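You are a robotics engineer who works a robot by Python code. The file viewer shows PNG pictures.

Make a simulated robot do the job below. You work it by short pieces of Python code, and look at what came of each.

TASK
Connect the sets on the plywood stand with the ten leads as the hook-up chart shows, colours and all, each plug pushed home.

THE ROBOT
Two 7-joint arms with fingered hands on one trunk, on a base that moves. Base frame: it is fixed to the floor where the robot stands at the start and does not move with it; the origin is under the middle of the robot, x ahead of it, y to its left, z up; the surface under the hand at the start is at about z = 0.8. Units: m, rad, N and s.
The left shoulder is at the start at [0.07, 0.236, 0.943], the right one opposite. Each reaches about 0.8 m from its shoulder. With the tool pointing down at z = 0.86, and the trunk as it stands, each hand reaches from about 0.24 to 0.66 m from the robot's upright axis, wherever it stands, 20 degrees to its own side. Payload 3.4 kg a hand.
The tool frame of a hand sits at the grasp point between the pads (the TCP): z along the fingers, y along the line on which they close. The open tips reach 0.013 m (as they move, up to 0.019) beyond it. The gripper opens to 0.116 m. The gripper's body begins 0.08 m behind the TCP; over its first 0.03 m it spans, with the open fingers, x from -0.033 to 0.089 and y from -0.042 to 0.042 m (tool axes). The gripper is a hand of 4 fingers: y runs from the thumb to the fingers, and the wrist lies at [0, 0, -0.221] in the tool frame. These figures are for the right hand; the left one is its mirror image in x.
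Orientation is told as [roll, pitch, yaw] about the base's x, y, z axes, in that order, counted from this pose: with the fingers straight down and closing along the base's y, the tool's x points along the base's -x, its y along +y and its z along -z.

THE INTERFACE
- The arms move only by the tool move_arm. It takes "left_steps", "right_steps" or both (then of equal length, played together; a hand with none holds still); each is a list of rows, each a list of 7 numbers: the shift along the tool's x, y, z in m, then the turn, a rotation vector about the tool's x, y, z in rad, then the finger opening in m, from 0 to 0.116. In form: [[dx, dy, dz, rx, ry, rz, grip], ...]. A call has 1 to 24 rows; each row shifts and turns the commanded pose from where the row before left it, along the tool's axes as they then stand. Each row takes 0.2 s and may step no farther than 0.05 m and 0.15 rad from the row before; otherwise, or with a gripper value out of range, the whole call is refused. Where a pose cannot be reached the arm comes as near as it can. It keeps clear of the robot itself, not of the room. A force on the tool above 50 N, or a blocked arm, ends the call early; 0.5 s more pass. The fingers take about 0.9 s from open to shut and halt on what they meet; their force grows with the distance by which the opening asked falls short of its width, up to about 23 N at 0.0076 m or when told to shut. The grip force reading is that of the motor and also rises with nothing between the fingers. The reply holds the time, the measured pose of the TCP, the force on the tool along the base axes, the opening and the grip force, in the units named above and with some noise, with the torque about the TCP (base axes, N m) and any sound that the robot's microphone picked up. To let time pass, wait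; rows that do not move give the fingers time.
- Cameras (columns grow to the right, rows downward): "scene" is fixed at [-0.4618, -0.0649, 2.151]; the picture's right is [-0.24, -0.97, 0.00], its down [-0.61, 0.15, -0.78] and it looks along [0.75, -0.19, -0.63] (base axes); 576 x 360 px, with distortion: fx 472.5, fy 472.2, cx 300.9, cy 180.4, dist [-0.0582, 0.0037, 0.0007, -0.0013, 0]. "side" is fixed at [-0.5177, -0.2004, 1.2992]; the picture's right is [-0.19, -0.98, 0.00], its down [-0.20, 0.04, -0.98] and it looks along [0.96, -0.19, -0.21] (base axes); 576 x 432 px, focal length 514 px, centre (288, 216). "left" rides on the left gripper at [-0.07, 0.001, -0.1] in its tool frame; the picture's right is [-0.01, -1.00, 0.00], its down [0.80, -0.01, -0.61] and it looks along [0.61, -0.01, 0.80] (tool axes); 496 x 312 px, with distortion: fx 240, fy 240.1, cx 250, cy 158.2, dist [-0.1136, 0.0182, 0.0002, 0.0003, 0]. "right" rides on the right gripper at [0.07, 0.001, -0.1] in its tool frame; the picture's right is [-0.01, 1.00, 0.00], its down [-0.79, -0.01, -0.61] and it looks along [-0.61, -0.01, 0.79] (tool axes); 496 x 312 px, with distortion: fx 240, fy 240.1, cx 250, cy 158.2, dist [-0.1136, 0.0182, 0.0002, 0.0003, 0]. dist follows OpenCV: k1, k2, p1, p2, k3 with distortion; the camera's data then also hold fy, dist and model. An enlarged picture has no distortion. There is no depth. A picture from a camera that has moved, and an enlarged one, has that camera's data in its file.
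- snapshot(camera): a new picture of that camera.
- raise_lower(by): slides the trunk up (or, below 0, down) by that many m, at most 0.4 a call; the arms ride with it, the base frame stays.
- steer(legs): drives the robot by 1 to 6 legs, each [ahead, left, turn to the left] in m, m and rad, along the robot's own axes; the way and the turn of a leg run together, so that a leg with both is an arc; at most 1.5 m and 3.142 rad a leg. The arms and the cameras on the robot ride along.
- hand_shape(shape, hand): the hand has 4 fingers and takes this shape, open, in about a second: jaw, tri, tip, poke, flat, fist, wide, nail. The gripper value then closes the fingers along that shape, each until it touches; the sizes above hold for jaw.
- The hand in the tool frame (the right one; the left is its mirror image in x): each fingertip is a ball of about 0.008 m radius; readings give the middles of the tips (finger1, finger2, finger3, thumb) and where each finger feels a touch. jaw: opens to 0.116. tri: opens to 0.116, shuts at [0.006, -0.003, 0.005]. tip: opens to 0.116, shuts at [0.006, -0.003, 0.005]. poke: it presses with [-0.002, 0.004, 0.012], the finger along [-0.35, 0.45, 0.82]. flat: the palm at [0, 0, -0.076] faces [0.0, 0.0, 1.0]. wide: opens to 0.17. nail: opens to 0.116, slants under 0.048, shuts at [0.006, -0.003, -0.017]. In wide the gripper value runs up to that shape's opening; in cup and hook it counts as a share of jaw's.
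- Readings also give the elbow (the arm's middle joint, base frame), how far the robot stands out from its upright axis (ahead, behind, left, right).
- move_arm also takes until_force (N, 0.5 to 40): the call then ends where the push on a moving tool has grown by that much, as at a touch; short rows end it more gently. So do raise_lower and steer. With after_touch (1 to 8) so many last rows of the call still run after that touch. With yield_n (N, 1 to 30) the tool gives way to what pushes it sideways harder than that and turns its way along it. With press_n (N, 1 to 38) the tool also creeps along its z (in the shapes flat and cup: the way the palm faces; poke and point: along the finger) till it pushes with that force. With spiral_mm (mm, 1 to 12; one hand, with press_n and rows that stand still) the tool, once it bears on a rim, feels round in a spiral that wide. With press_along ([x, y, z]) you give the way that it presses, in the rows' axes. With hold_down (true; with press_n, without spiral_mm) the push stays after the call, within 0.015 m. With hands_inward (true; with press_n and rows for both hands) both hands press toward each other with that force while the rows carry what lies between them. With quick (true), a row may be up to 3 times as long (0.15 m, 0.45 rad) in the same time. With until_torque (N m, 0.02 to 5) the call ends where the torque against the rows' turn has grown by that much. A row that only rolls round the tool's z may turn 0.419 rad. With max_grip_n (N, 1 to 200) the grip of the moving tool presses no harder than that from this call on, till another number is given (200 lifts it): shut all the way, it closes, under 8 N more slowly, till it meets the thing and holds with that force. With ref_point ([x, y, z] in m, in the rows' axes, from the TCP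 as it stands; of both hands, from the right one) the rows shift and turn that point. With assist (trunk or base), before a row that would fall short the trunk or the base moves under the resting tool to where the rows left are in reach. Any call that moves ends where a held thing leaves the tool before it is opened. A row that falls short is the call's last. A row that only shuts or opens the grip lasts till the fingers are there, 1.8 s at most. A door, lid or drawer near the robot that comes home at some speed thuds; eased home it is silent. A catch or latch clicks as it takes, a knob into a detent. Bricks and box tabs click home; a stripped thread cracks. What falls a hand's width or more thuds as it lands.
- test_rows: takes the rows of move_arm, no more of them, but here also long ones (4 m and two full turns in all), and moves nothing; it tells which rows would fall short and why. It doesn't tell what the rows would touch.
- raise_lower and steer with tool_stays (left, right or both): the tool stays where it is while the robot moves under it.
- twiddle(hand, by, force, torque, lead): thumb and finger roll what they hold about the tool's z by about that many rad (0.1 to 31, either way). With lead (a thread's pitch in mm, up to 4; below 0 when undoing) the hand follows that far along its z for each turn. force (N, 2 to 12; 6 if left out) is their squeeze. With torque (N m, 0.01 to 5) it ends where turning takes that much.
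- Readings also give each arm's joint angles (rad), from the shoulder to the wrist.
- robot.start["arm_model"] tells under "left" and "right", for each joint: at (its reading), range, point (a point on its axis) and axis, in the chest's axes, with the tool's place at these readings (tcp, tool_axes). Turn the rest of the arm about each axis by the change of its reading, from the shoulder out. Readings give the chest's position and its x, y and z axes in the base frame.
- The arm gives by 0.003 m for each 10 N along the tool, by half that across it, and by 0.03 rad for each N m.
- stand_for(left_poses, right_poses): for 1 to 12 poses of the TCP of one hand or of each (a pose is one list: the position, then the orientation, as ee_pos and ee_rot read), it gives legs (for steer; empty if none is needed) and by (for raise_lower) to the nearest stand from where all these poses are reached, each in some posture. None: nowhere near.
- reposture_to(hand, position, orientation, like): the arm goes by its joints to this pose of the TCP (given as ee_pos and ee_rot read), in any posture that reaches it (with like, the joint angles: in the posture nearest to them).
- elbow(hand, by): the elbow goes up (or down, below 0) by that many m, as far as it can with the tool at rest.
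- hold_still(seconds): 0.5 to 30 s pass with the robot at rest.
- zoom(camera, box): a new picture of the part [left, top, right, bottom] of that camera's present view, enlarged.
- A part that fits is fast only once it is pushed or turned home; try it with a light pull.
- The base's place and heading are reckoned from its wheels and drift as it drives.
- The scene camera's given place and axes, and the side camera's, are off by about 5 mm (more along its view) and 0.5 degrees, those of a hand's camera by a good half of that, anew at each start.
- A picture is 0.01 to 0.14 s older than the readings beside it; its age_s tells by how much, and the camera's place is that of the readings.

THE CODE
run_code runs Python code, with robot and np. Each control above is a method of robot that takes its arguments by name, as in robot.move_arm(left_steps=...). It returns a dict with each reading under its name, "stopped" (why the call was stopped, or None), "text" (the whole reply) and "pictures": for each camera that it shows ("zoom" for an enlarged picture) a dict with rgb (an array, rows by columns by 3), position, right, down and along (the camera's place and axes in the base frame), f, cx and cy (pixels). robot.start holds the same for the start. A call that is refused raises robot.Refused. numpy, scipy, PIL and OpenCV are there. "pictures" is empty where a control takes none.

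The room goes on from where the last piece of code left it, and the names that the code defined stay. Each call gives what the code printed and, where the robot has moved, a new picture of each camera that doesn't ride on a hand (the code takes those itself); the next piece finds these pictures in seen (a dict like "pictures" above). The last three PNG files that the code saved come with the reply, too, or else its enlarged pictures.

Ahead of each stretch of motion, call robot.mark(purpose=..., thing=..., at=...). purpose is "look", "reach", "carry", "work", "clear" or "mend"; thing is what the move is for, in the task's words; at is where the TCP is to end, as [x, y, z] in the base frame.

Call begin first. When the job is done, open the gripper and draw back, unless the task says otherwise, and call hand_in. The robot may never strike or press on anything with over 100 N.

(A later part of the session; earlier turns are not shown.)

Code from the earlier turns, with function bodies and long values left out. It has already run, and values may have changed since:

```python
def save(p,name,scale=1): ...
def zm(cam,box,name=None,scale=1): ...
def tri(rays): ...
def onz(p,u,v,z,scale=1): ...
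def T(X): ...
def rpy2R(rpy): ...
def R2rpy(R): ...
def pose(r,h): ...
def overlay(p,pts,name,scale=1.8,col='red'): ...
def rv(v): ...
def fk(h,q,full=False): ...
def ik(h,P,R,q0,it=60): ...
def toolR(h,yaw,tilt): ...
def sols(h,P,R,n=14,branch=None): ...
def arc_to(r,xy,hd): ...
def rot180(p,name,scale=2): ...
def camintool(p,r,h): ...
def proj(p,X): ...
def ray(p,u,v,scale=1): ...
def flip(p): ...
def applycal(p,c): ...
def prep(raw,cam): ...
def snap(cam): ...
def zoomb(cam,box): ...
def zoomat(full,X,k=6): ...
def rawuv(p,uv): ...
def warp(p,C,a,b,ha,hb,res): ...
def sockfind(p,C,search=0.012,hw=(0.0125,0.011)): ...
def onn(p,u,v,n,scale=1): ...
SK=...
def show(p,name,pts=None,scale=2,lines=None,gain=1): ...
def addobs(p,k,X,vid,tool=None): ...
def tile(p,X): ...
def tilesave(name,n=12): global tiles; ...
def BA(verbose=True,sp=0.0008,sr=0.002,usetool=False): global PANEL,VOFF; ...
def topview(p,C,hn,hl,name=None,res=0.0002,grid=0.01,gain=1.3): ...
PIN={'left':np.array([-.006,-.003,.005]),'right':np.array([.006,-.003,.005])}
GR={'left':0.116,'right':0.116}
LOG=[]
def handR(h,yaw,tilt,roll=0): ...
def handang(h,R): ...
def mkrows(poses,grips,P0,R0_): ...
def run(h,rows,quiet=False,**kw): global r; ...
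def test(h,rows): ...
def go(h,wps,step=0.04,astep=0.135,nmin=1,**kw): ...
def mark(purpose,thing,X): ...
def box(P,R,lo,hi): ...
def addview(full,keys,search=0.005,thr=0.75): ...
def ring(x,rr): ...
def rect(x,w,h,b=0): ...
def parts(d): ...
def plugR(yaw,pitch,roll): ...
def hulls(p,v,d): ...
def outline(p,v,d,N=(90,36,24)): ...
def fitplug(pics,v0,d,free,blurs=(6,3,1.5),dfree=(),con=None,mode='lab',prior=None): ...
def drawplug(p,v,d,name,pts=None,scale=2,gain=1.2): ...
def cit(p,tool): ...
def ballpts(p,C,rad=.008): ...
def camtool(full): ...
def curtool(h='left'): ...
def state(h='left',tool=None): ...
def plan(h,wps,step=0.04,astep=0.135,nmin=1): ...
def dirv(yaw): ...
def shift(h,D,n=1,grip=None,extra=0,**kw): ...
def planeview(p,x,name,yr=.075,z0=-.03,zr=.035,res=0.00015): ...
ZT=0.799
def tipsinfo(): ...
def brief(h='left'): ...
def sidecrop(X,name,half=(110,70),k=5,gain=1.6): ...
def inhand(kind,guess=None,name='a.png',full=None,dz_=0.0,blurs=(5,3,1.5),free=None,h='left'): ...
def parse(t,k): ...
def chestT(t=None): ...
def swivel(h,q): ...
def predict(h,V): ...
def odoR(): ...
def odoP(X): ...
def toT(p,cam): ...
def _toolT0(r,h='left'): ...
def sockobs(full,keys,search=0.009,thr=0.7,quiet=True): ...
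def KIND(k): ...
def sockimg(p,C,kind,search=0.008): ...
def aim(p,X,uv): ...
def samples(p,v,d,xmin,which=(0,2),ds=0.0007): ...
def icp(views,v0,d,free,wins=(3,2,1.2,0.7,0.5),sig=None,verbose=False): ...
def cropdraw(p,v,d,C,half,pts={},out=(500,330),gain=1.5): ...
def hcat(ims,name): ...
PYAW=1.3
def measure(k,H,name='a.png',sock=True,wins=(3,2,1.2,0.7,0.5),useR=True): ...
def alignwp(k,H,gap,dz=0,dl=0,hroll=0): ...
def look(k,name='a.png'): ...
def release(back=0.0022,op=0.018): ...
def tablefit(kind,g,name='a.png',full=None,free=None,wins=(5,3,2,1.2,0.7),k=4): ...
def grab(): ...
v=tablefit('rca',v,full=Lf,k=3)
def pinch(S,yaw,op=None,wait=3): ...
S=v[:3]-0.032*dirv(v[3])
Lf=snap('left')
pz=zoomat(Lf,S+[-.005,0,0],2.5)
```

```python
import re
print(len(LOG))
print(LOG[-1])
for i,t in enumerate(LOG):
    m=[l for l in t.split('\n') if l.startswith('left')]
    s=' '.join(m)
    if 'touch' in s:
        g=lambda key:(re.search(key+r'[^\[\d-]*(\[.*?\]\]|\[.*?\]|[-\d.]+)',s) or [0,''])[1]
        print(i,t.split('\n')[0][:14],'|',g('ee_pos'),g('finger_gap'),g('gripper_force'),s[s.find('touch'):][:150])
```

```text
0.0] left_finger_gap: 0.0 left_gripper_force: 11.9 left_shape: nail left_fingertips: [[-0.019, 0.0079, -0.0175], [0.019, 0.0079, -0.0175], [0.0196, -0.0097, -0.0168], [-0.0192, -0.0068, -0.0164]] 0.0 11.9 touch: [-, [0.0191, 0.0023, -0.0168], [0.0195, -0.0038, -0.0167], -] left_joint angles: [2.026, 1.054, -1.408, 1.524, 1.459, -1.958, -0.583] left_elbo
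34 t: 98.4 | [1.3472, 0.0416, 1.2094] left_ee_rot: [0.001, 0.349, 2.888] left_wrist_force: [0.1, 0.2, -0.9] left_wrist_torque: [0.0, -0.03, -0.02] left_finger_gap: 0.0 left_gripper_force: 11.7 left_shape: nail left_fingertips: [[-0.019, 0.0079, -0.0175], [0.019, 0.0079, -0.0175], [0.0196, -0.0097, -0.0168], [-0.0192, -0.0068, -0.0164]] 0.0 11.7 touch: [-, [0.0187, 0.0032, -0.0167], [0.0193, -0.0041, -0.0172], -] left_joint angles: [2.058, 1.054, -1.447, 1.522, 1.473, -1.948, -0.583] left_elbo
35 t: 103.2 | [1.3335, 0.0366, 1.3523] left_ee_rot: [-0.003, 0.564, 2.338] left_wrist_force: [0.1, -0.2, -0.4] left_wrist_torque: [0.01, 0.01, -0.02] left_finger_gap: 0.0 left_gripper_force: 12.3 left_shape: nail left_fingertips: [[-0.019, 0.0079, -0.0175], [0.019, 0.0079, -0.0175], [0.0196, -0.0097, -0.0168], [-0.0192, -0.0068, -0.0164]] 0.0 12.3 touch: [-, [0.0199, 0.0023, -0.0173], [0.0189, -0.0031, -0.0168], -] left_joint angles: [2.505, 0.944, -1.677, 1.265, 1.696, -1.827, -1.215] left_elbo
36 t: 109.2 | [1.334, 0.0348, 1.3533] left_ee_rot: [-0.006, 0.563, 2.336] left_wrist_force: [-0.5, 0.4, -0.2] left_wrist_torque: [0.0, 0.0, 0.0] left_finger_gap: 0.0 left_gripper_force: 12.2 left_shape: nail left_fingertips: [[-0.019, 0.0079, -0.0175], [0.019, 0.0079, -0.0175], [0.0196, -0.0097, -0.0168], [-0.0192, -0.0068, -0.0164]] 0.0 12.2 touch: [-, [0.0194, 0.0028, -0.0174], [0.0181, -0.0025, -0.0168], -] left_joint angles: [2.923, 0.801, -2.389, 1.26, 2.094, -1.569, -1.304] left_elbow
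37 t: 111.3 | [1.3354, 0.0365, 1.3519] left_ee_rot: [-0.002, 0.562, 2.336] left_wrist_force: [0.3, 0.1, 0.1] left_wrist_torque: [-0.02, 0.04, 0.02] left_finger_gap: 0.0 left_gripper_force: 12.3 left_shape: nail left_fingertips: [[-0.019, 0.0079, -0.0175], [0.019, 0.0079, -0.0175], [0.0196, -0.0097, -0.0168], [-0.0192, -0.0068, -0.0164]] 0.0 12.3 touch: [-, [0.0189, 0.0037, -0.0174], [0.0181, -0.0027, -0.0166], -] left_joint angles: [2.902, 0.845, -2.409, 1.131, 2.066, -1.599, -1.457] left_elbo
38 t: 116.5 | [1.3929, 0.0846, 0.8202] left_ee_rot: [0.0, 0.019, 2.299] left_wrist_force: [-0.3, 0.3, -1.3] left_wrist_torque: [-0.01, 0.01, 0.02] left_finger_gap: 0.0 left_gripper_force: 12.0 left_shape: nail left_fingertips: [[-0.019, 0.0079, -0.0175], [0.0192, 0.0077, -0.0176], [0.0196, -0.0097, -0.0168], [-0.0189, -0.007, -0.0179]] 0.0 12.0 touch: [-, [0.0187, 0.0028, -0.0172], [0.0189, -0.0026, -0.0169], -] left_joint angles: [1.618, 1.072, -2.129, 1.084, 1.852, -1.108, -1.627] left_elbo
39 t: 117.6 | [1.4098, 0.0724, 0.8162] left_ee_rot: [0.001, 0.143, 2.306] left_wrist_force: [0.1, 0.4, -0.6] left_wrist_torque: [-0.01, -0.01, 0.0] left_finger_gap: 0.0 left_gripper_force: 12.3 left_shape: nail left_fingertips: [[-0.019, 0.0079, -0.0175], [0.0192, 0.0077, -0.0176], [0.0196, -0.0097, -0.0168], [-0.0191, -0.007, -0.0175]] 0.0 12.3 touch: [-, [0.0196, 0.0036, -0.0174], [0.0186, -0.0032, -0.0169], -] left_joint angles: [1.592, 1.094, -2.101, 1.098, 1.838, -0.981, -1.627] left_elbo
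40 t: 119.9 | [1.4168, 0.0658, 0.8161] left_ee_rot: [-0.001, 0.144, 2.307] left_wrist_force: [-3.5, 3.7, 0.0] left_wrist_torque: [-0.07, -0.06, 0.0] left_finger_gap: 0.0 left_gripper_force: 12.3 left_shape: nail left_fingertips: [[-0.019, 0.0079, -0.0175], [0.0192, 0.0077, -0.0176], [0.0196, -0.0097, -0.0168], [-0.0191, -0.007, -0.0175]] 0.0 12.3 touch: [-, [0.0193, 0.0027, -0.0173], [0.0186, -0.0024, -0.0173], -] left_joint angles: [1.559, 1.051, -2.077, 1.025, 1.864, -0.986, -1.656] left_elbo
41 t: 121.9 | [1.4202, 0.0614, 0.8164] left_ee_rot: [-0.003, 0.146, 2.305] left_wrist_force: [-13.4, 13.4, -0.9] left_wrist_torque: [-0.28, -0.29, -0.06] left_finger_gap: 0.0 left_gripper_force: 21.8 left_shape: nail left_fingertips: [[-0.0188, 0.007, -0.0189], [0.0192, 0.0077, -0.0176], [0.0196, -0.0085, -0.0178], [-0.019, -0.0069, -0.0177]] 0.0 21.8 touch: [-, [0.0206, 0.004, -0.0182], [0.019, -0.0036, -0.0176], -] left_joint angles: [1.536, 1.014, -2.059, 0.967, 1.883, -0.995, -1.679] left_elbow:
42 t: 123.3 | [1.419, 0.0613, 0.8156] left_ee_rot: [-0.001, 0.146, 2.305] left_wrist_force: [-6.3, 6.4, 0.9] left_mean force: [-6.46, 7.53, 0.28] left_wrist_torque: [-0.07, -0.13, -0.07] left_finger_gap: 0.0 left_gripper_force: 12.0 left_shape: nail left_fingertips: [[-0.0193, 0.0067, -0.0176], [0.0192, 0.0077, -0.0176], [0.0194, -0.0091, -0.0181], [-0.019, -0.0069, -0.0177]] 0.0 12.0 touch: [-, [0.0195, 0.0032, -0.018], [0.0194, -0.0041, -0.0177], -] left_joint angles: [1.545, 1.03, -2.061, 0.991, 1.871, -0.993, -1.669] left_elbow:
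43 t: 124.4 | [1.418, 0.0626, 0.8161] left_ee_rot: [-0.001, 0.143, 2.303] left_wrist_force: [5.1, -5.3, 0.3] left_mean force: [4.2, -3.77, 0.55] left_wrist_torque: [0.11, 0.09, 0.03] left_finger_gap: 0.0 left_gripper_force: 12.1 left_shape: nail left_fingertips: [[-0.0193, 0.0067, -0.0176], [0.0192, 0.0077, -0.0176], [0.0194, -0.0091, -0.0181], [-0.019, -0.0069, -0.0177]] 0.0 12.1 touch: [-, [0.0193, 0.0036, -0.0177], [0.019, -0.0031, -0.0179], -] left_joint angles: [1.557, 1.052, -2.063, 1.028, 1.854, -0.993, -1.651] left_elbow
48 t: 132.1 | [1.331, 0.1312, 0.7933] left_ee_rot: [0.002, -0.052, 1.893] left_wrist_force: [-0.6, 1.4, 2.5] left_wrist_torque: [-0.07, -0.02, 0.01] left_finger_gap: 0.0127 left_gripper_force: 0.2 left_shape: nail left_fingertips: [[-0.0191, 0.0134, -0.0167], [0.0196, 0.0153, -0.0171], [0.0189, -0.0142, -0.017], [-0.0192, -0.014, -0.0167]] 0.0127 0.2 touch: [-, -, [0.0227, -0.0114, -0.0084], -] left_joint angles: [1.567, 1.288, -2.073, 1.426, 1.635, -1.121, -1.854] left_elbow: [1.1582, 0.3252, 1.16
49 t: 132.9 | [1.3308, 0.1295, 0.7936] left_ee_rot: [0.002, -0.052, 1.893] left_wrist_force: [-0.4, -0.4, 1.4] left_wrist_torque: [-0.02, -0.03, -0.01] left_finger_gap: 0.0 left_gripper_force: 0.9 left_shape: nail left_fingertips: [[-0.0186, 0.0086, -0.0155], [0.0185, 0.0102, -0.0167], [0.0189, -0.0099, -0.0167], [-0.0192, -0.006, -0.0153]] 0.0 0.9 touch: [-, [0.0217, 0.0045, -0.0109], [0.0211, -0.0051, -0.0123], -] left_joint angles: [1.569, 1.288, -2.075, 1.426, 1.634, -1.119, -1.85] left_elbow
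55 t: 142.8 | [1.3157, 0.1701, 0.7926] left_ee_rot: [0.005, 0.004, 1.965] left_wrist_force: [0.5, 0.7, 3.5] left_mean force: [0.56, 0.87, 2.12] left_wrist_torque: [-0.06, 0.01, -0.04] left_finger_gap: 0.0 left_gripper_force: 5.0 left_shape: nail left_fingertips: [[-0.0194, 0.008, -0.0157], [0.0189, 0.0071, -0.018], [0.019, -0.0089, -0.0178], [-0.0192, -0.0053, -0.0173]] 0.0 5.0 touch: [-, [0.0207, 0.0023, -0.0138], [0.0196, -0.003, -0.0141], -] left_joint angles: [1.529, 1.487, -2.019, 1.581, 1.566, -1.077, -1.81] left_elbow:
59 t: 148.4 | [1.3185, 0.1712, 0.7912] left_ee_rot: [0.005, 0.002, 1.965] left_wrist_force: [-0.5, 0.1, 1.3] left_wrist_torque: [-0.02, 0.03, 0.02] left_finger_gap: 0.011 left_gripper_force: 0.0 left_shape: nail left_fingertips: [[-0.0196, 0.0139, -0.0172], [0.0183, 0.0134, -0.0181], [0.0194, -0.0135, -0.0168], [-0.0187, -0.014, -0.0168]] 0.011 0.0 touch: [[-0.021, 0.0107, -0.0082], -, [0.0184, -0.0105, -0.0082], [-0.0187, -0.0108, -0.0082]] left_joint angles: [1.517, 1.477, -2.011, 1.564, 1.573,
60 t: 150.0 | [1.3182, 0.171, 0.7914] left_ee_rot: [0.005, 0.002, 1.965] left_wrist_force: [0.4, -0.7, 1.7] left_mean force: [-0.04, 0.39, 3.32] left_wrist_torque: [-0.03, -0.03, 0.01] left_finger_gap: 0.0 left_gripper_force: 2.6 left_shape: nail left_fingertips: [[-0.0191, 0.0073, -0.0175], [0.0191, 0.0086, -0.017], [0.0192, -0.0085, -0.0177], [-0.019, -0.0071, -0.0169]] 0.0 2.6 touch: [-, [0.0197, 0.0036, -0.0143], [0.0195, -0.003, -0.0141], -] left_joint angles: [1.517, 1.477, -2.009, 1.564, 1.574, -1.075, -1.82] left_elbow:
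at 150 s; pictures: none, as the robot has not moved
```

```python
def lg(i):
    t=LOG[i];o=[]
    for key in ['t:','left_ee_pos','left_finger_gap','left_gripper_force','left_wrist_force','left_touch']:
        for l in t.split('\n'):
            j=l.find(key)
            if j>=0 and (key!='t:' or j==0):
                s=l[j+len(key):];k=re.search(r' (left|right)_',s);o.append(s[:k.start()] if k else s[:90]);break
    print(i,*o)
for i in range(14,35): lg(i)
```

```text
14  41.0 : [1.0088, -0.1096, 0.841] : 0.0294 : 0.0 : [0.0, -0.1, 0.3]
15  43.7 : [1.0094, -0.105, 0.8172] : 0.0222 : 0.4 : [-0.4, 0.2, 0.4]
16  44.4 : [1.0083, -0.1071, 0.8175] : 0.0202 : 0.0 : [0.1, 0.0, 0.8]
17  45.8 : [1.0087, -0.1068, 0.8151] : 0.0202 : 0.0 : [0.4, 0.4, 4.0]
18  49.2 : [1.0089, -0.1075, 0.8139] : 0.0092 : 9.7 : [-0.3, 0.9, 5.7] : [-, [0.0187, 0.0078, 0.0049], [0.018, -0.0048, 0.0063], -]
19  51.7 : [1.0072, -0.108, 0.8313] : 0.006 : 8.4 : [-0.1, 0.6, 0.1]
20  56.0 : [1.0297, -0.0972, 0.8223] : 0.0041 : 4.9 : [-1.5, -1.0, 2.5]
21  58.1 : [1.0293, -0.0979, 0.8501] : 0.0284 : 0.1 : [0.5, 0.6, -0.2]
22  60.9 : [1.0203, -0.1048, 0.7952] : 0.0176 : 0.1 : [-0.3, 1.1, 0.0]
23  62.4 : [1.0205, -0.1057, 0.7914] : 0.0159 : 0.1 : [0.0, -0.1, 1.1] : [-, -, -, [-0.02, -0.0125, -0.0079]]
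24  63.6 : [1.0207, -0.1059, 0.7912] : 0.0011 : 5.1 : [1.0, 0.1, 3.7] : [[-0.0196, 0.0061, -0.0091], [0.019, 0.0029, -0.0159], [0.0193, -0.0044, -0.0159], [-0.0
25  65.0 : [1.019, -0.1061, 0.8214] : 0.0003 : 5.0 : [-0.8, 0.5, -0.7] : [-, [0.0189, 0.0024, -0.0165], [0.0189, -0.0038, -0.017], -]
26  67.3 : [1.1207, -0.0916, 0.9155] : 0.0 : 11.3 : [0.4, -0.3, -0.3] : [-, [0.0188, 0.0032, -0.0168], [0.0189, -0.004, -0.0172], -]
27  70.9 : [1.1205, -0.0913, 0.9152] : 0.0 : 11.7 : [-0.6, 0.5, -1.1] : [-, [0.0186, 0.0032, -0.0169], [0.0193, -0.004, -0.0166], -]
28  72.6 : [1.1208, -0.0912, 0.9151] : 0.0 : 11.6 : [0.3, 0.6, -0.3] : [-, [0.0188, 0.0029, -0.0165], [0.0189, -0.0038, -0.0173], -]
29  74.4 : [1.1222, -0.0927, 0.9156] : 0.0 : 12.0 : [-1.0, -0.4, -0.3] : [-, [0.0188, 0.0026, -0.0177], [0.0192, -0.0044, -0.0167], -]
30  77.8 : [1.2063, -0.0427, 1.0132] : 0.0 : 11.5 : [-0.6, -0.9, -1.7] : [-, [0.0194, 0.0037, -0.0172], [0.0192, -0.0035, -0.0162], -]
31  83.6 : [1.2779, 0.0005, 1.0845] : 0.0 : 12.0 : [-0.5, -0.9, -1.6] : [-, [0.019, 0.0035, -0.0169], [0.0189, -0.0045, -0.0174], -]
32  88.5 : [1.3345, 0.0338, 1.165] : 0.0 : 12.1 : [-1.8, -1.1, -2.5] : [-, [0.0194, 0.0032, -0.017], [0.0191, -0.0038, -0.0168], -]
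33  92.3 : [1.3482, 0.0418, 1.208] : 0.0 : 11.9 : [-0.5, -0.7, 0.1] : [-, [0.0191, 0.0023, -0.0168], [0.0195, -0.0038, -0.0167], -]
34  98.4 : [1.3472, 0.0416, 1.2094] : 0.0 : 11.7 : [0.1, 0.2, -0.9] : [-, [0.0187, 0.0032, -0.0167], [0.0193, -0.0041, -0.0172], -]
at 150 s; pictures: none, as the robot has not moved
```

```python
shift('left',[0,0,0],n=3,grip=0.0,press_n=3.5,max_grip_n=5);tipsinfo()
Lf=snap('left');pz=zoomat(Lf,S+[-.005,0,0],3.5);show(pz,'a.png',scale=1.6,gain=1.5)
```

```text
t151.3 [0.7436 1.1018 0.8087] [-18.2   0.   -0.3] F [-0.4  1.   2.7] mean [-0.   0.2  2.5] gap 0.0 gf 5.1 elb [0.46 1.1  1.16] stop:  []
   tips [[-0.0191, 0.0073, -0.0175], [0.0194, 0.0086, -0.0183], [0.0192, -0.0085, -0.0177], [-0.019, -0.0071, -0.0169]] touch [[-0.0195, 0.0025, -0.0104], [0.0202, 0.0031, -0.0159], [0.019, -0.0025, -0.015], None]
at 151 s; pictures: scene, side, a.png
```

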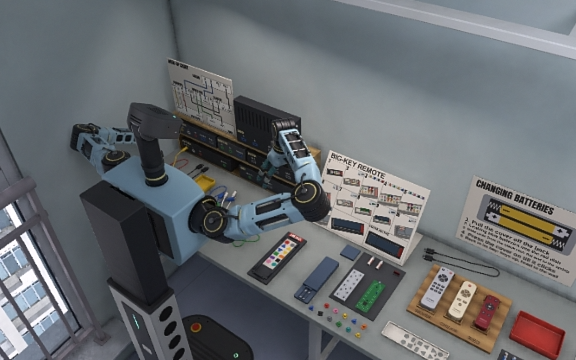

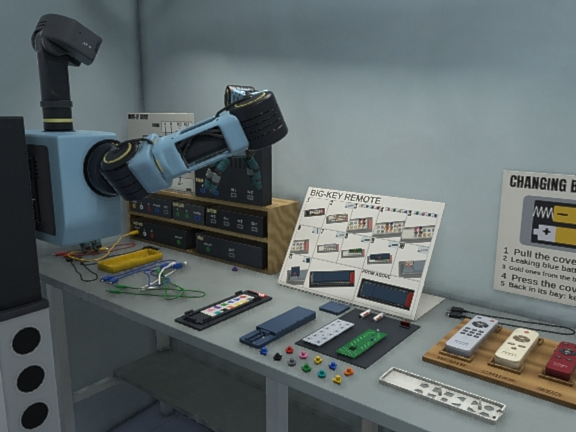

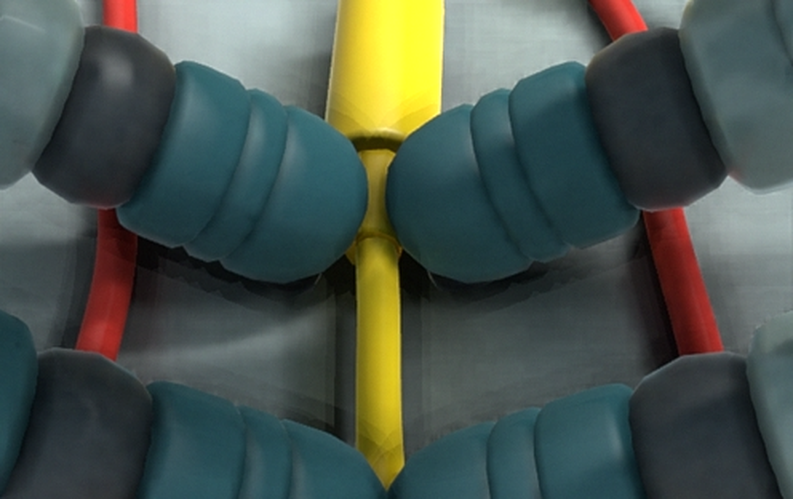

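```python
k='cV'
pre=[*(SK[k]-dirv(PYAW)*.063),PYAW,6,0,0]
mark('carry','yellow lead to converter video socket',pre)
shift('left',[0,0,.024],n=4);tipsinfo()
rows,V=plan('left',[[.76,1.10,.87,-14,2,0,0],[.83,1.118,.928,-2,5,0,0],pre],step=.02,astep=.08)
print(len(rows));print(np.round(predict('left',V)[:,:4],3))
Lf=snap('left');show(Lf,'a.png',scale=2,gain=1.3)
```

```text
t152.7 [0.7454 1.1036 0.8304] [-18.1   0.   -0.3] F [-0.1  1.   0.5] mean  gap 0.0 gf 2.9 elb [0.45 1.1  1.16] stop:  []
   tips [[-0.0191, 0.0073, -0.0175], [0.0189, 0.007, -0.0195], [0.0189, -0.0068, -0.0182], [-0.019, -0.0071, -0.0169]] touch None
10
[[0.447 1.106 1.162 0.   ]
 [0.444 1.106 1.164 0.   ]
 [0.444 1.106 1.165 0.   ]
 [0.449 1.106 1.167 0.   ]
 [0.458 1.105 1.169 0.   ]
 [0.468 1.103 1.171 0.   ]
 [0.481 1.1   1.173 0.   ]
 [0.496 1.095 1.175 0.   ]
 [0.513 1.089 1.177 0.   ]
 [0.521 1.086 1.177 0.   ]]
at 153 s; pictures: scene, side, a.png
```

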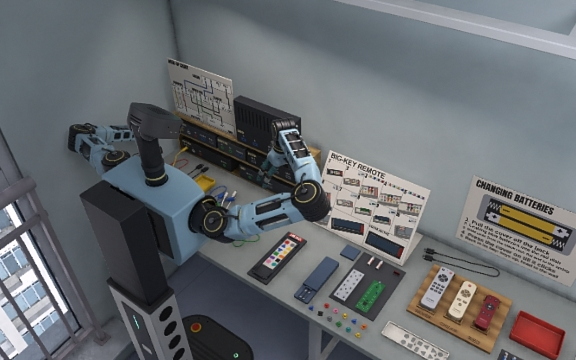

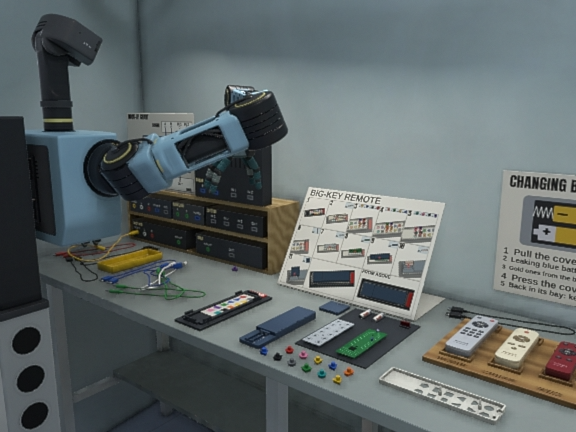

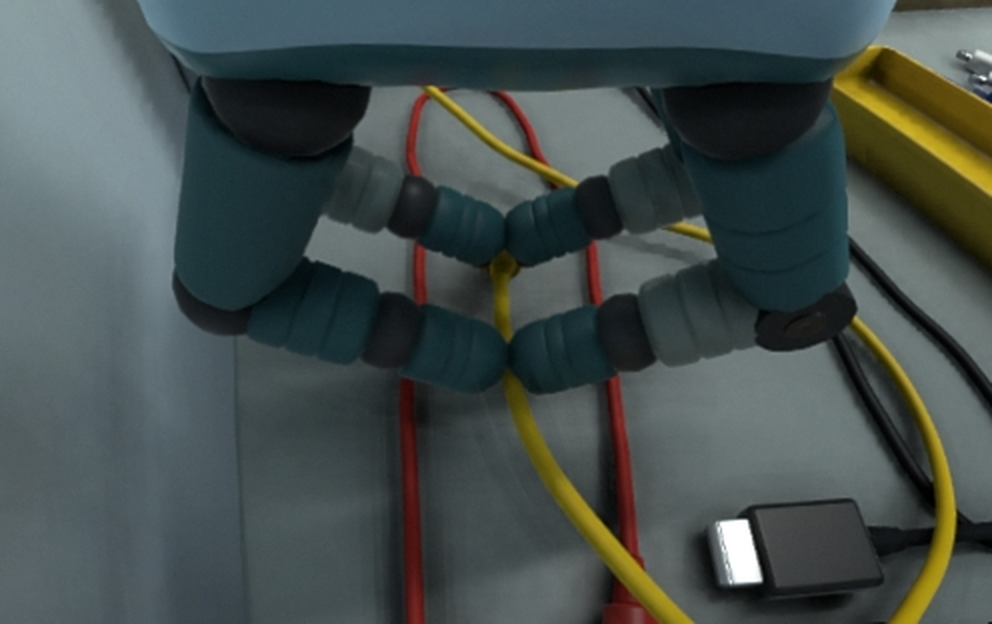

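```python
p,a=state()
pz=zoomat(Lf,p+[-.005,0,-.005],4);show(pz,'a.png',scale=1.8,gain=1.7)
Df=snap('side');sidecrop(p+[0,0,-.005],'b.png',half=(90,55),k=5)
Rf=snap('right');pr=zoomat(Rf,p,6);show(pr,'c.png',scale=1.8,gain=1.5)
```

```text
at 153 s; pictures: a.png, b.png, c.png
```

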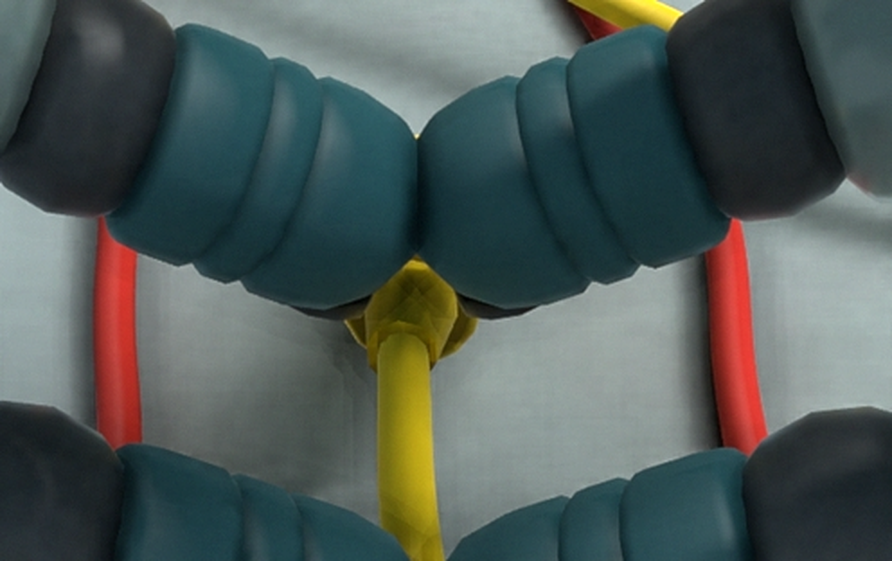

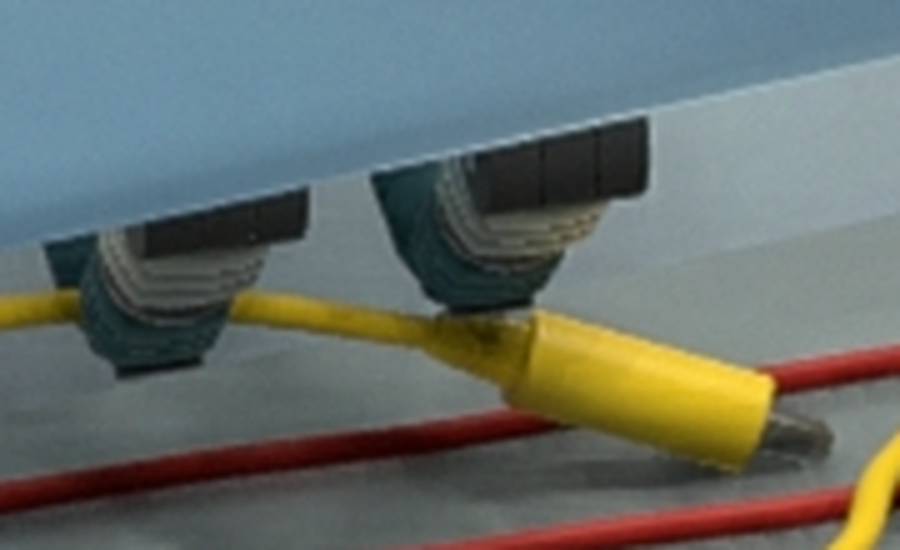

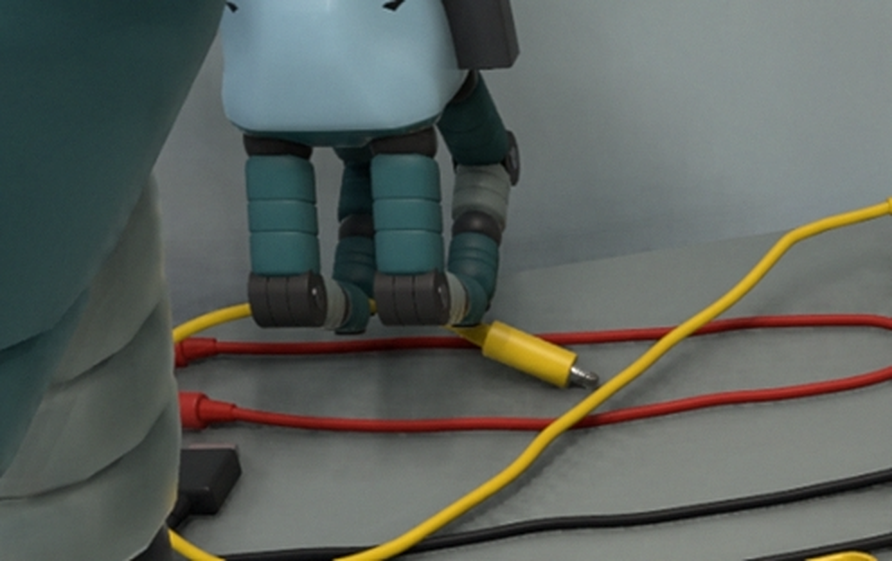

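```python
p,a=state()
mark('mend','yellow lead, second plug',[p[0]+.012,p[1]-.004,ZT+.009])
shift('left',[0,0,-.012],n=2)
shift('left',[.004,-.0013,-.001],n=1,grip=.021,extra=2)
Lf=snap('left')
v=tablefit('rca',[.774,1.093,-20],full=Lf,k=3)
```

```text
t153.7 [0.7453 1.103  0.8186] [-18.1   0.   -0.3] F [ 1.1 -0.2  0.6] mean  gap 0.0 gf 3.8 elb [0.45 1.1  1.16] stop:  []
t154.6 [0.7495 1.1017 0.8178] [-18.1  -0.1  -0.4] F [ 0.5  0.3 -0.2] mean [ 0.1 -0.1 -0.1] gap 0.0213 gf 0.0 elb [0.46 1.1  1.16] stop:  []
on table [  0.7771   1.093    0.805  -24.3741   0.       0.    ] [(101, 0.13, 0.09)]
at 155 s; pictures: scene, side, a.png
```

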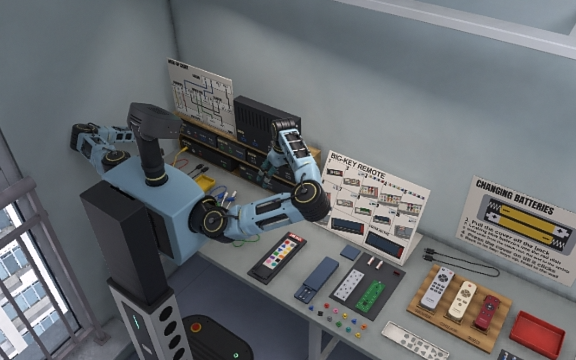

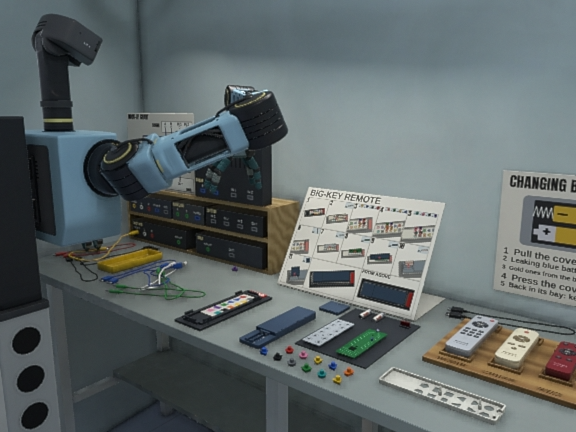

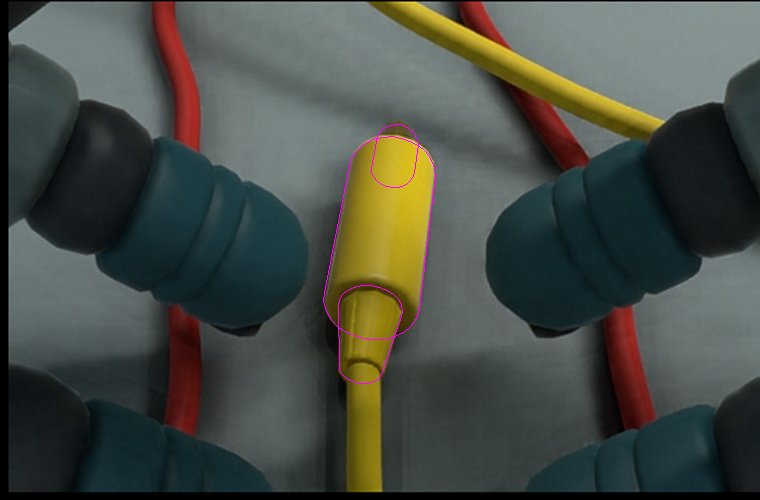

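```python
S=v[:3]-0.019*dirv(v[3])
mark('reach','yellow lead, second plug',[S[0],S[1],ZT+.009])
go('left',[[S[0],S[1],ZT+.016,-21,0,0,.017]],step=.008,astep=.05)
pinch(S,-21)
shift('left',[0,0,0],n=1,grip=0.0,press_n=3,max_grip_n=5,extra=5);tipsinfo()
Lf=snap('left');pz=zoomat(Lf,S+[-.005,0,0],3.5);show(pz,'a.png',scale=1.6,gain=1.5)
Df=snap('side');sidecrop(S+[-.01,0,0.003],'b.png',half=(90,55),k=5)
```

```text
t155.6 [0.7596 1.0993 0.8158] [-20.9   0.2   0. ] F [-0.2  1.3  0.3] mean  gap 0.017 gf 0.1 elb [0.47 1.1  1.16] stop:  []
t157.4 [0.7607 1.1019 0.8088] [-20.9   0.2   0.1] F [-0.8  0.2  1.7] mean  gap 0.0173 gf 0.0 elb [0.47 1.1  1.16] stop: stopped in row 7 (left hand): the force on the tool changed by as much as was asked; the c []
t159.9 [0.7595 1.1014 0.8085] [-20.9   0.2   0.1] F [-0.   0.3  2.1] mean [-0.3  0.5  2.4] gap 0.0 gf 4.8 elb [0.47 1.1  1.15] stop:  []
   tips [[-0.0186, 0.0066, -0.0167], [0.0185, 0.0117, -0.0181], [0.0195, -0.0107, -0.0177], [-0.0188, -0.0064, -0.0173]] touch [None, [0.0187, 0.0047, -0.0164], [0.0179, -0.0064, -0.0158], None]
at 160 s; pictures: scene, side, a.png, b.png
```

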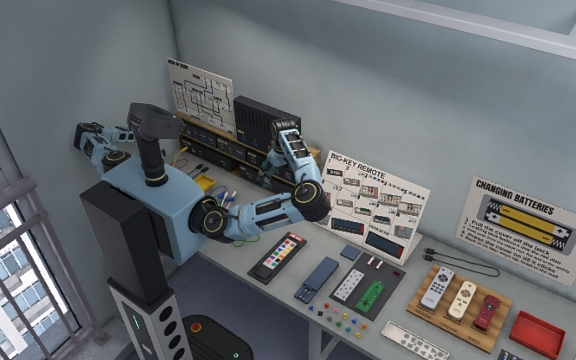

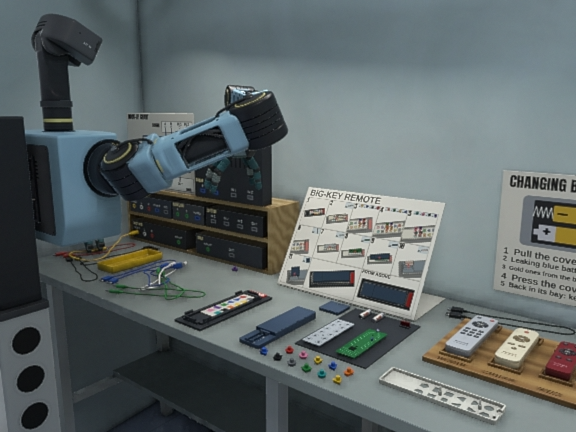

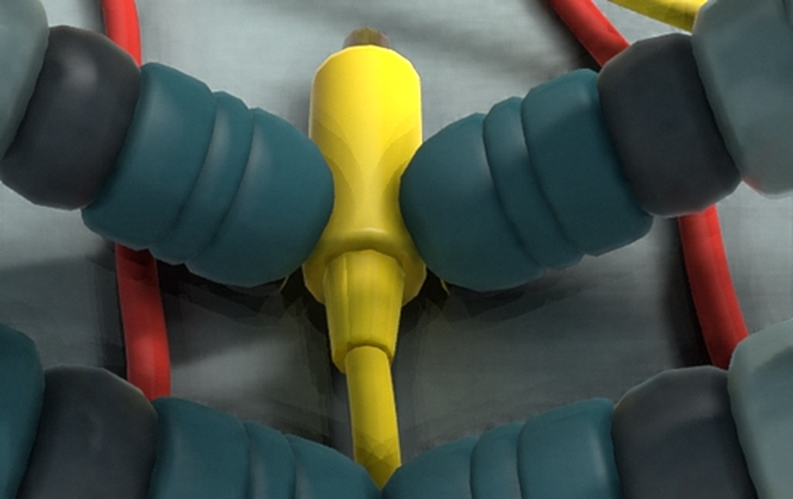

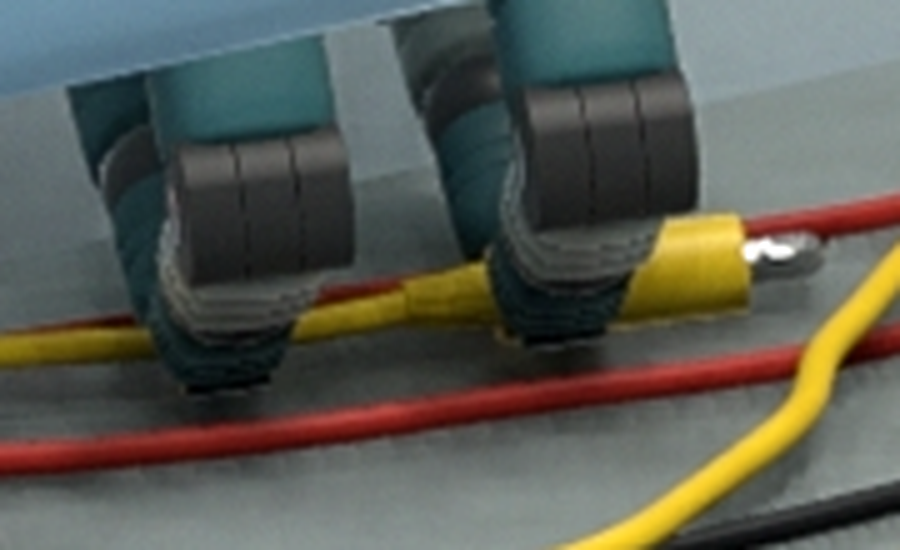

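```python
pre=[*(SK[k]-dirv(PYAW)*.052),PYAW,6,0,0]
mark('carry','yellow lead to converter video socket',pre)
shift('left',[0,0,.028],n=4);tipsinfo()
Lf=snap('left');p,a=state();pz=zoomat(Lf,p+[-.005,0,0],3.5);show(pz,'a.png',scale=1.6,gain=1.5)
Rf=snap('right');pr=zoomat(Rf,p,6);show(pr,'b.png',scale=1.8,gain=1.5)
```

```text
t161.4 [0.7583 1.1016 0.8349] [-20.8   0.3   0.1] F [0.2 0.1 0.3] mean  gap 0.0 gf 5.0 elb [0.46 1.1  1.16] stop:  []
   tips [[-0.0186, 0.0066, -0.0167], [0.0194, 0.0094, -0.0195], [0.0188, -0.0085, -0.0189], [-0.0188, -0.0064, -0.0173]] touch [None, [0.0158, 0.0053, -0.0112], [0.0137, -0.0058, -0.0115], None]
at 161 s; pictures: scene, side, a.png, b.png
```

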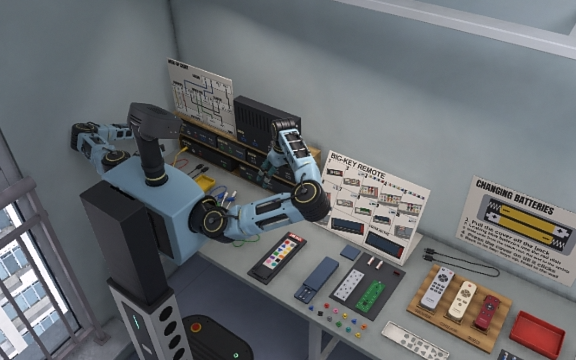

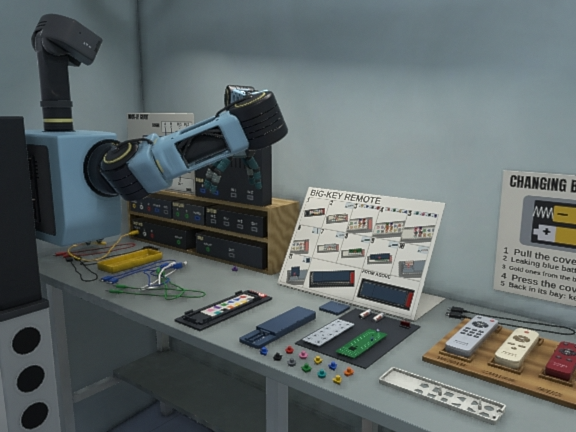

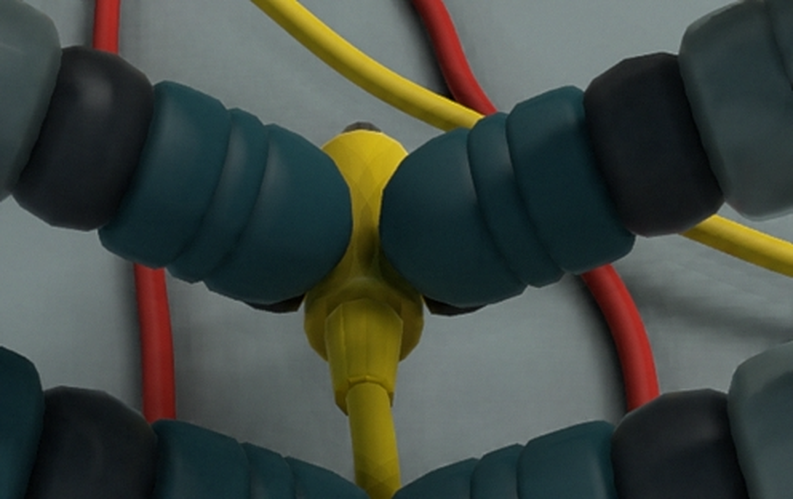

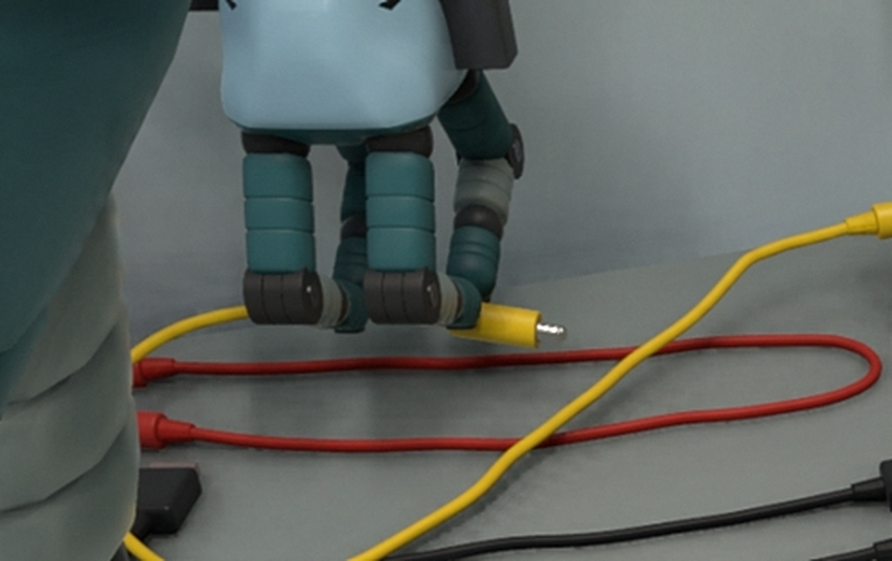

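```python
shift('left',[.002,0,.008],n=4,max_grip_n=12);tipsinfo()
Lf=snap('left');p,a=state();pz=zoomat(Lf,p+[-.005,0,0],3.5);show(pz,'a.png',scale=1.6,gain=1.5)
Df=snap('side');sidecrop(p+[-.01,0,-0.003],'b.png',half=(90,55),k=5)
```

```text
t162.5 [0.7605 1.1004 0.8438] [-20.9   0.2  -0.1] F [0.1 0.1 1.1] mean  gap 0.0 gf 12.3 elb [0.46 1.1  1.16] stop:  []
   tips [[-0.0194, 0.0073, -0.0168], [0.0194, 0.0094, -0.0195], [0.0188, -0.0085, -0.0189], [-0.0188, -0.0064, -0.0173]] touch [None, [0.0139, 0.0059, -0.0114], [0.0142, -0.0059, -0.0113], None]
at 162 s; pictures: scene, side, a.png, b.png
```

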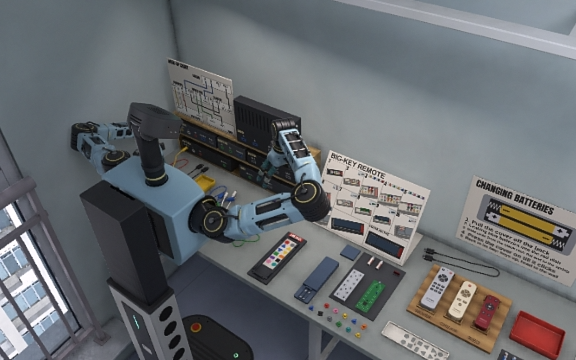

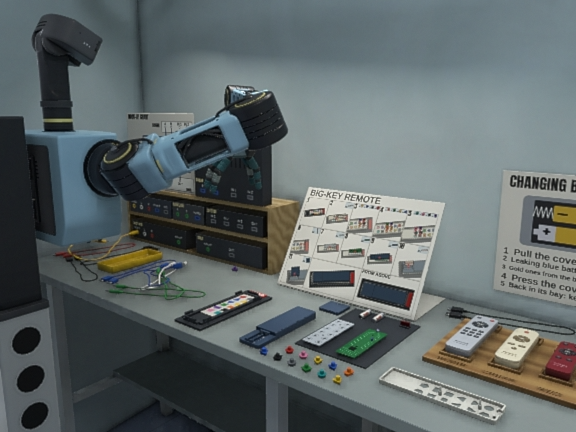

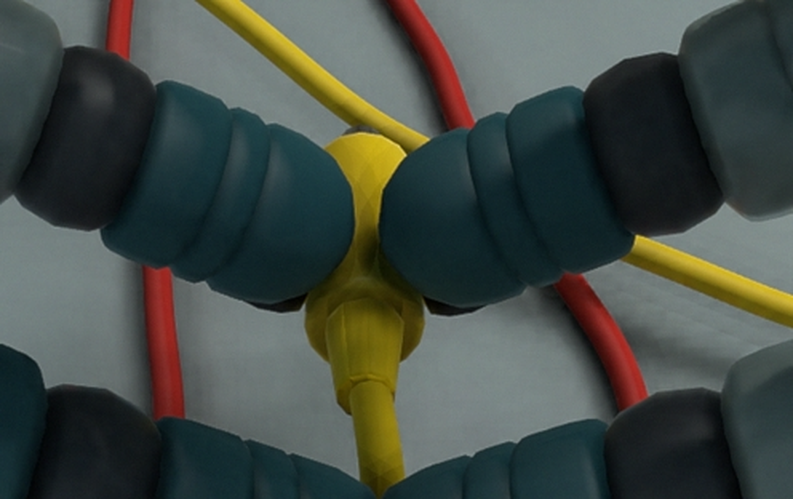

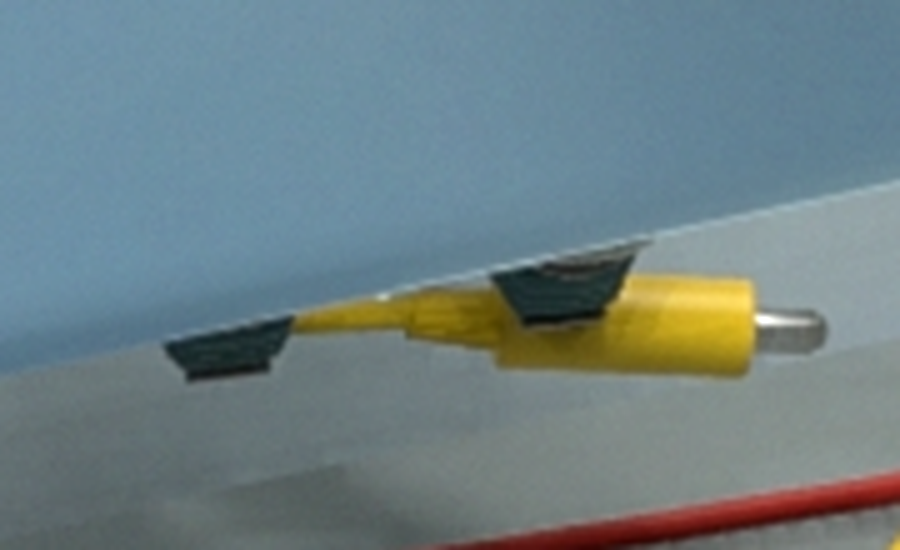

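```python
pre=[*(SK[k]-dirv(PYAW)*.056+[0,-.002,.003]),PYAW,8,0,0]
mark('carry','yellow lead to converter video socket',pre)
go('left',[[.775,1.102,.885,-15,3,0,0],[.83,1.116,.932,-3,7,0,0],pre],step=.02,astep=.08);tipsinfo()
H0=dict(front=PIN['left']+[.019,0,.0085],R=np.diag([1,-1,-1])@plugR(0,-9,0),kind='rca')
H,v=measure(k,H0)
Lf=snap('left');show(Lf,'b.png',scale=2,gain=1.3)
```

```text
t164.7 [0.8702 1.1256 0.9359] [ 1.4  8.1 -0.1] F [ 1.1  0.  -0.2] mean  gap 0.0 gf 11.9 elb [0.52 1.08 1.18] stop:  []
   tips [[-0.0194, 0.0073, -0.0168], [0.0194, 0.0094, -0.0195], [0.0188, -0.0085, -0.0189], [-0.0188, -0.0064, -0.0173]] touch [None, [0.0137, 0.0066, -0.011], [0.0143, -0.0058, -0.0117], None]
socket moved by [0.  0.3 2.1]
right cam socket [4.6 7.5] 0.88
in hand [15.5  0.5  9.8] [ 54.9 -27.2   7.1] | world ang [ 53.3 -22.4  -0.1] | socket-tip (ahead,left,up) [32.1 -6.1 10. ] [(30, 0.09, -0.03), (31, 0.23, -0.01)]
at 165 s; pictures: scene, side, a.png, b.png
```

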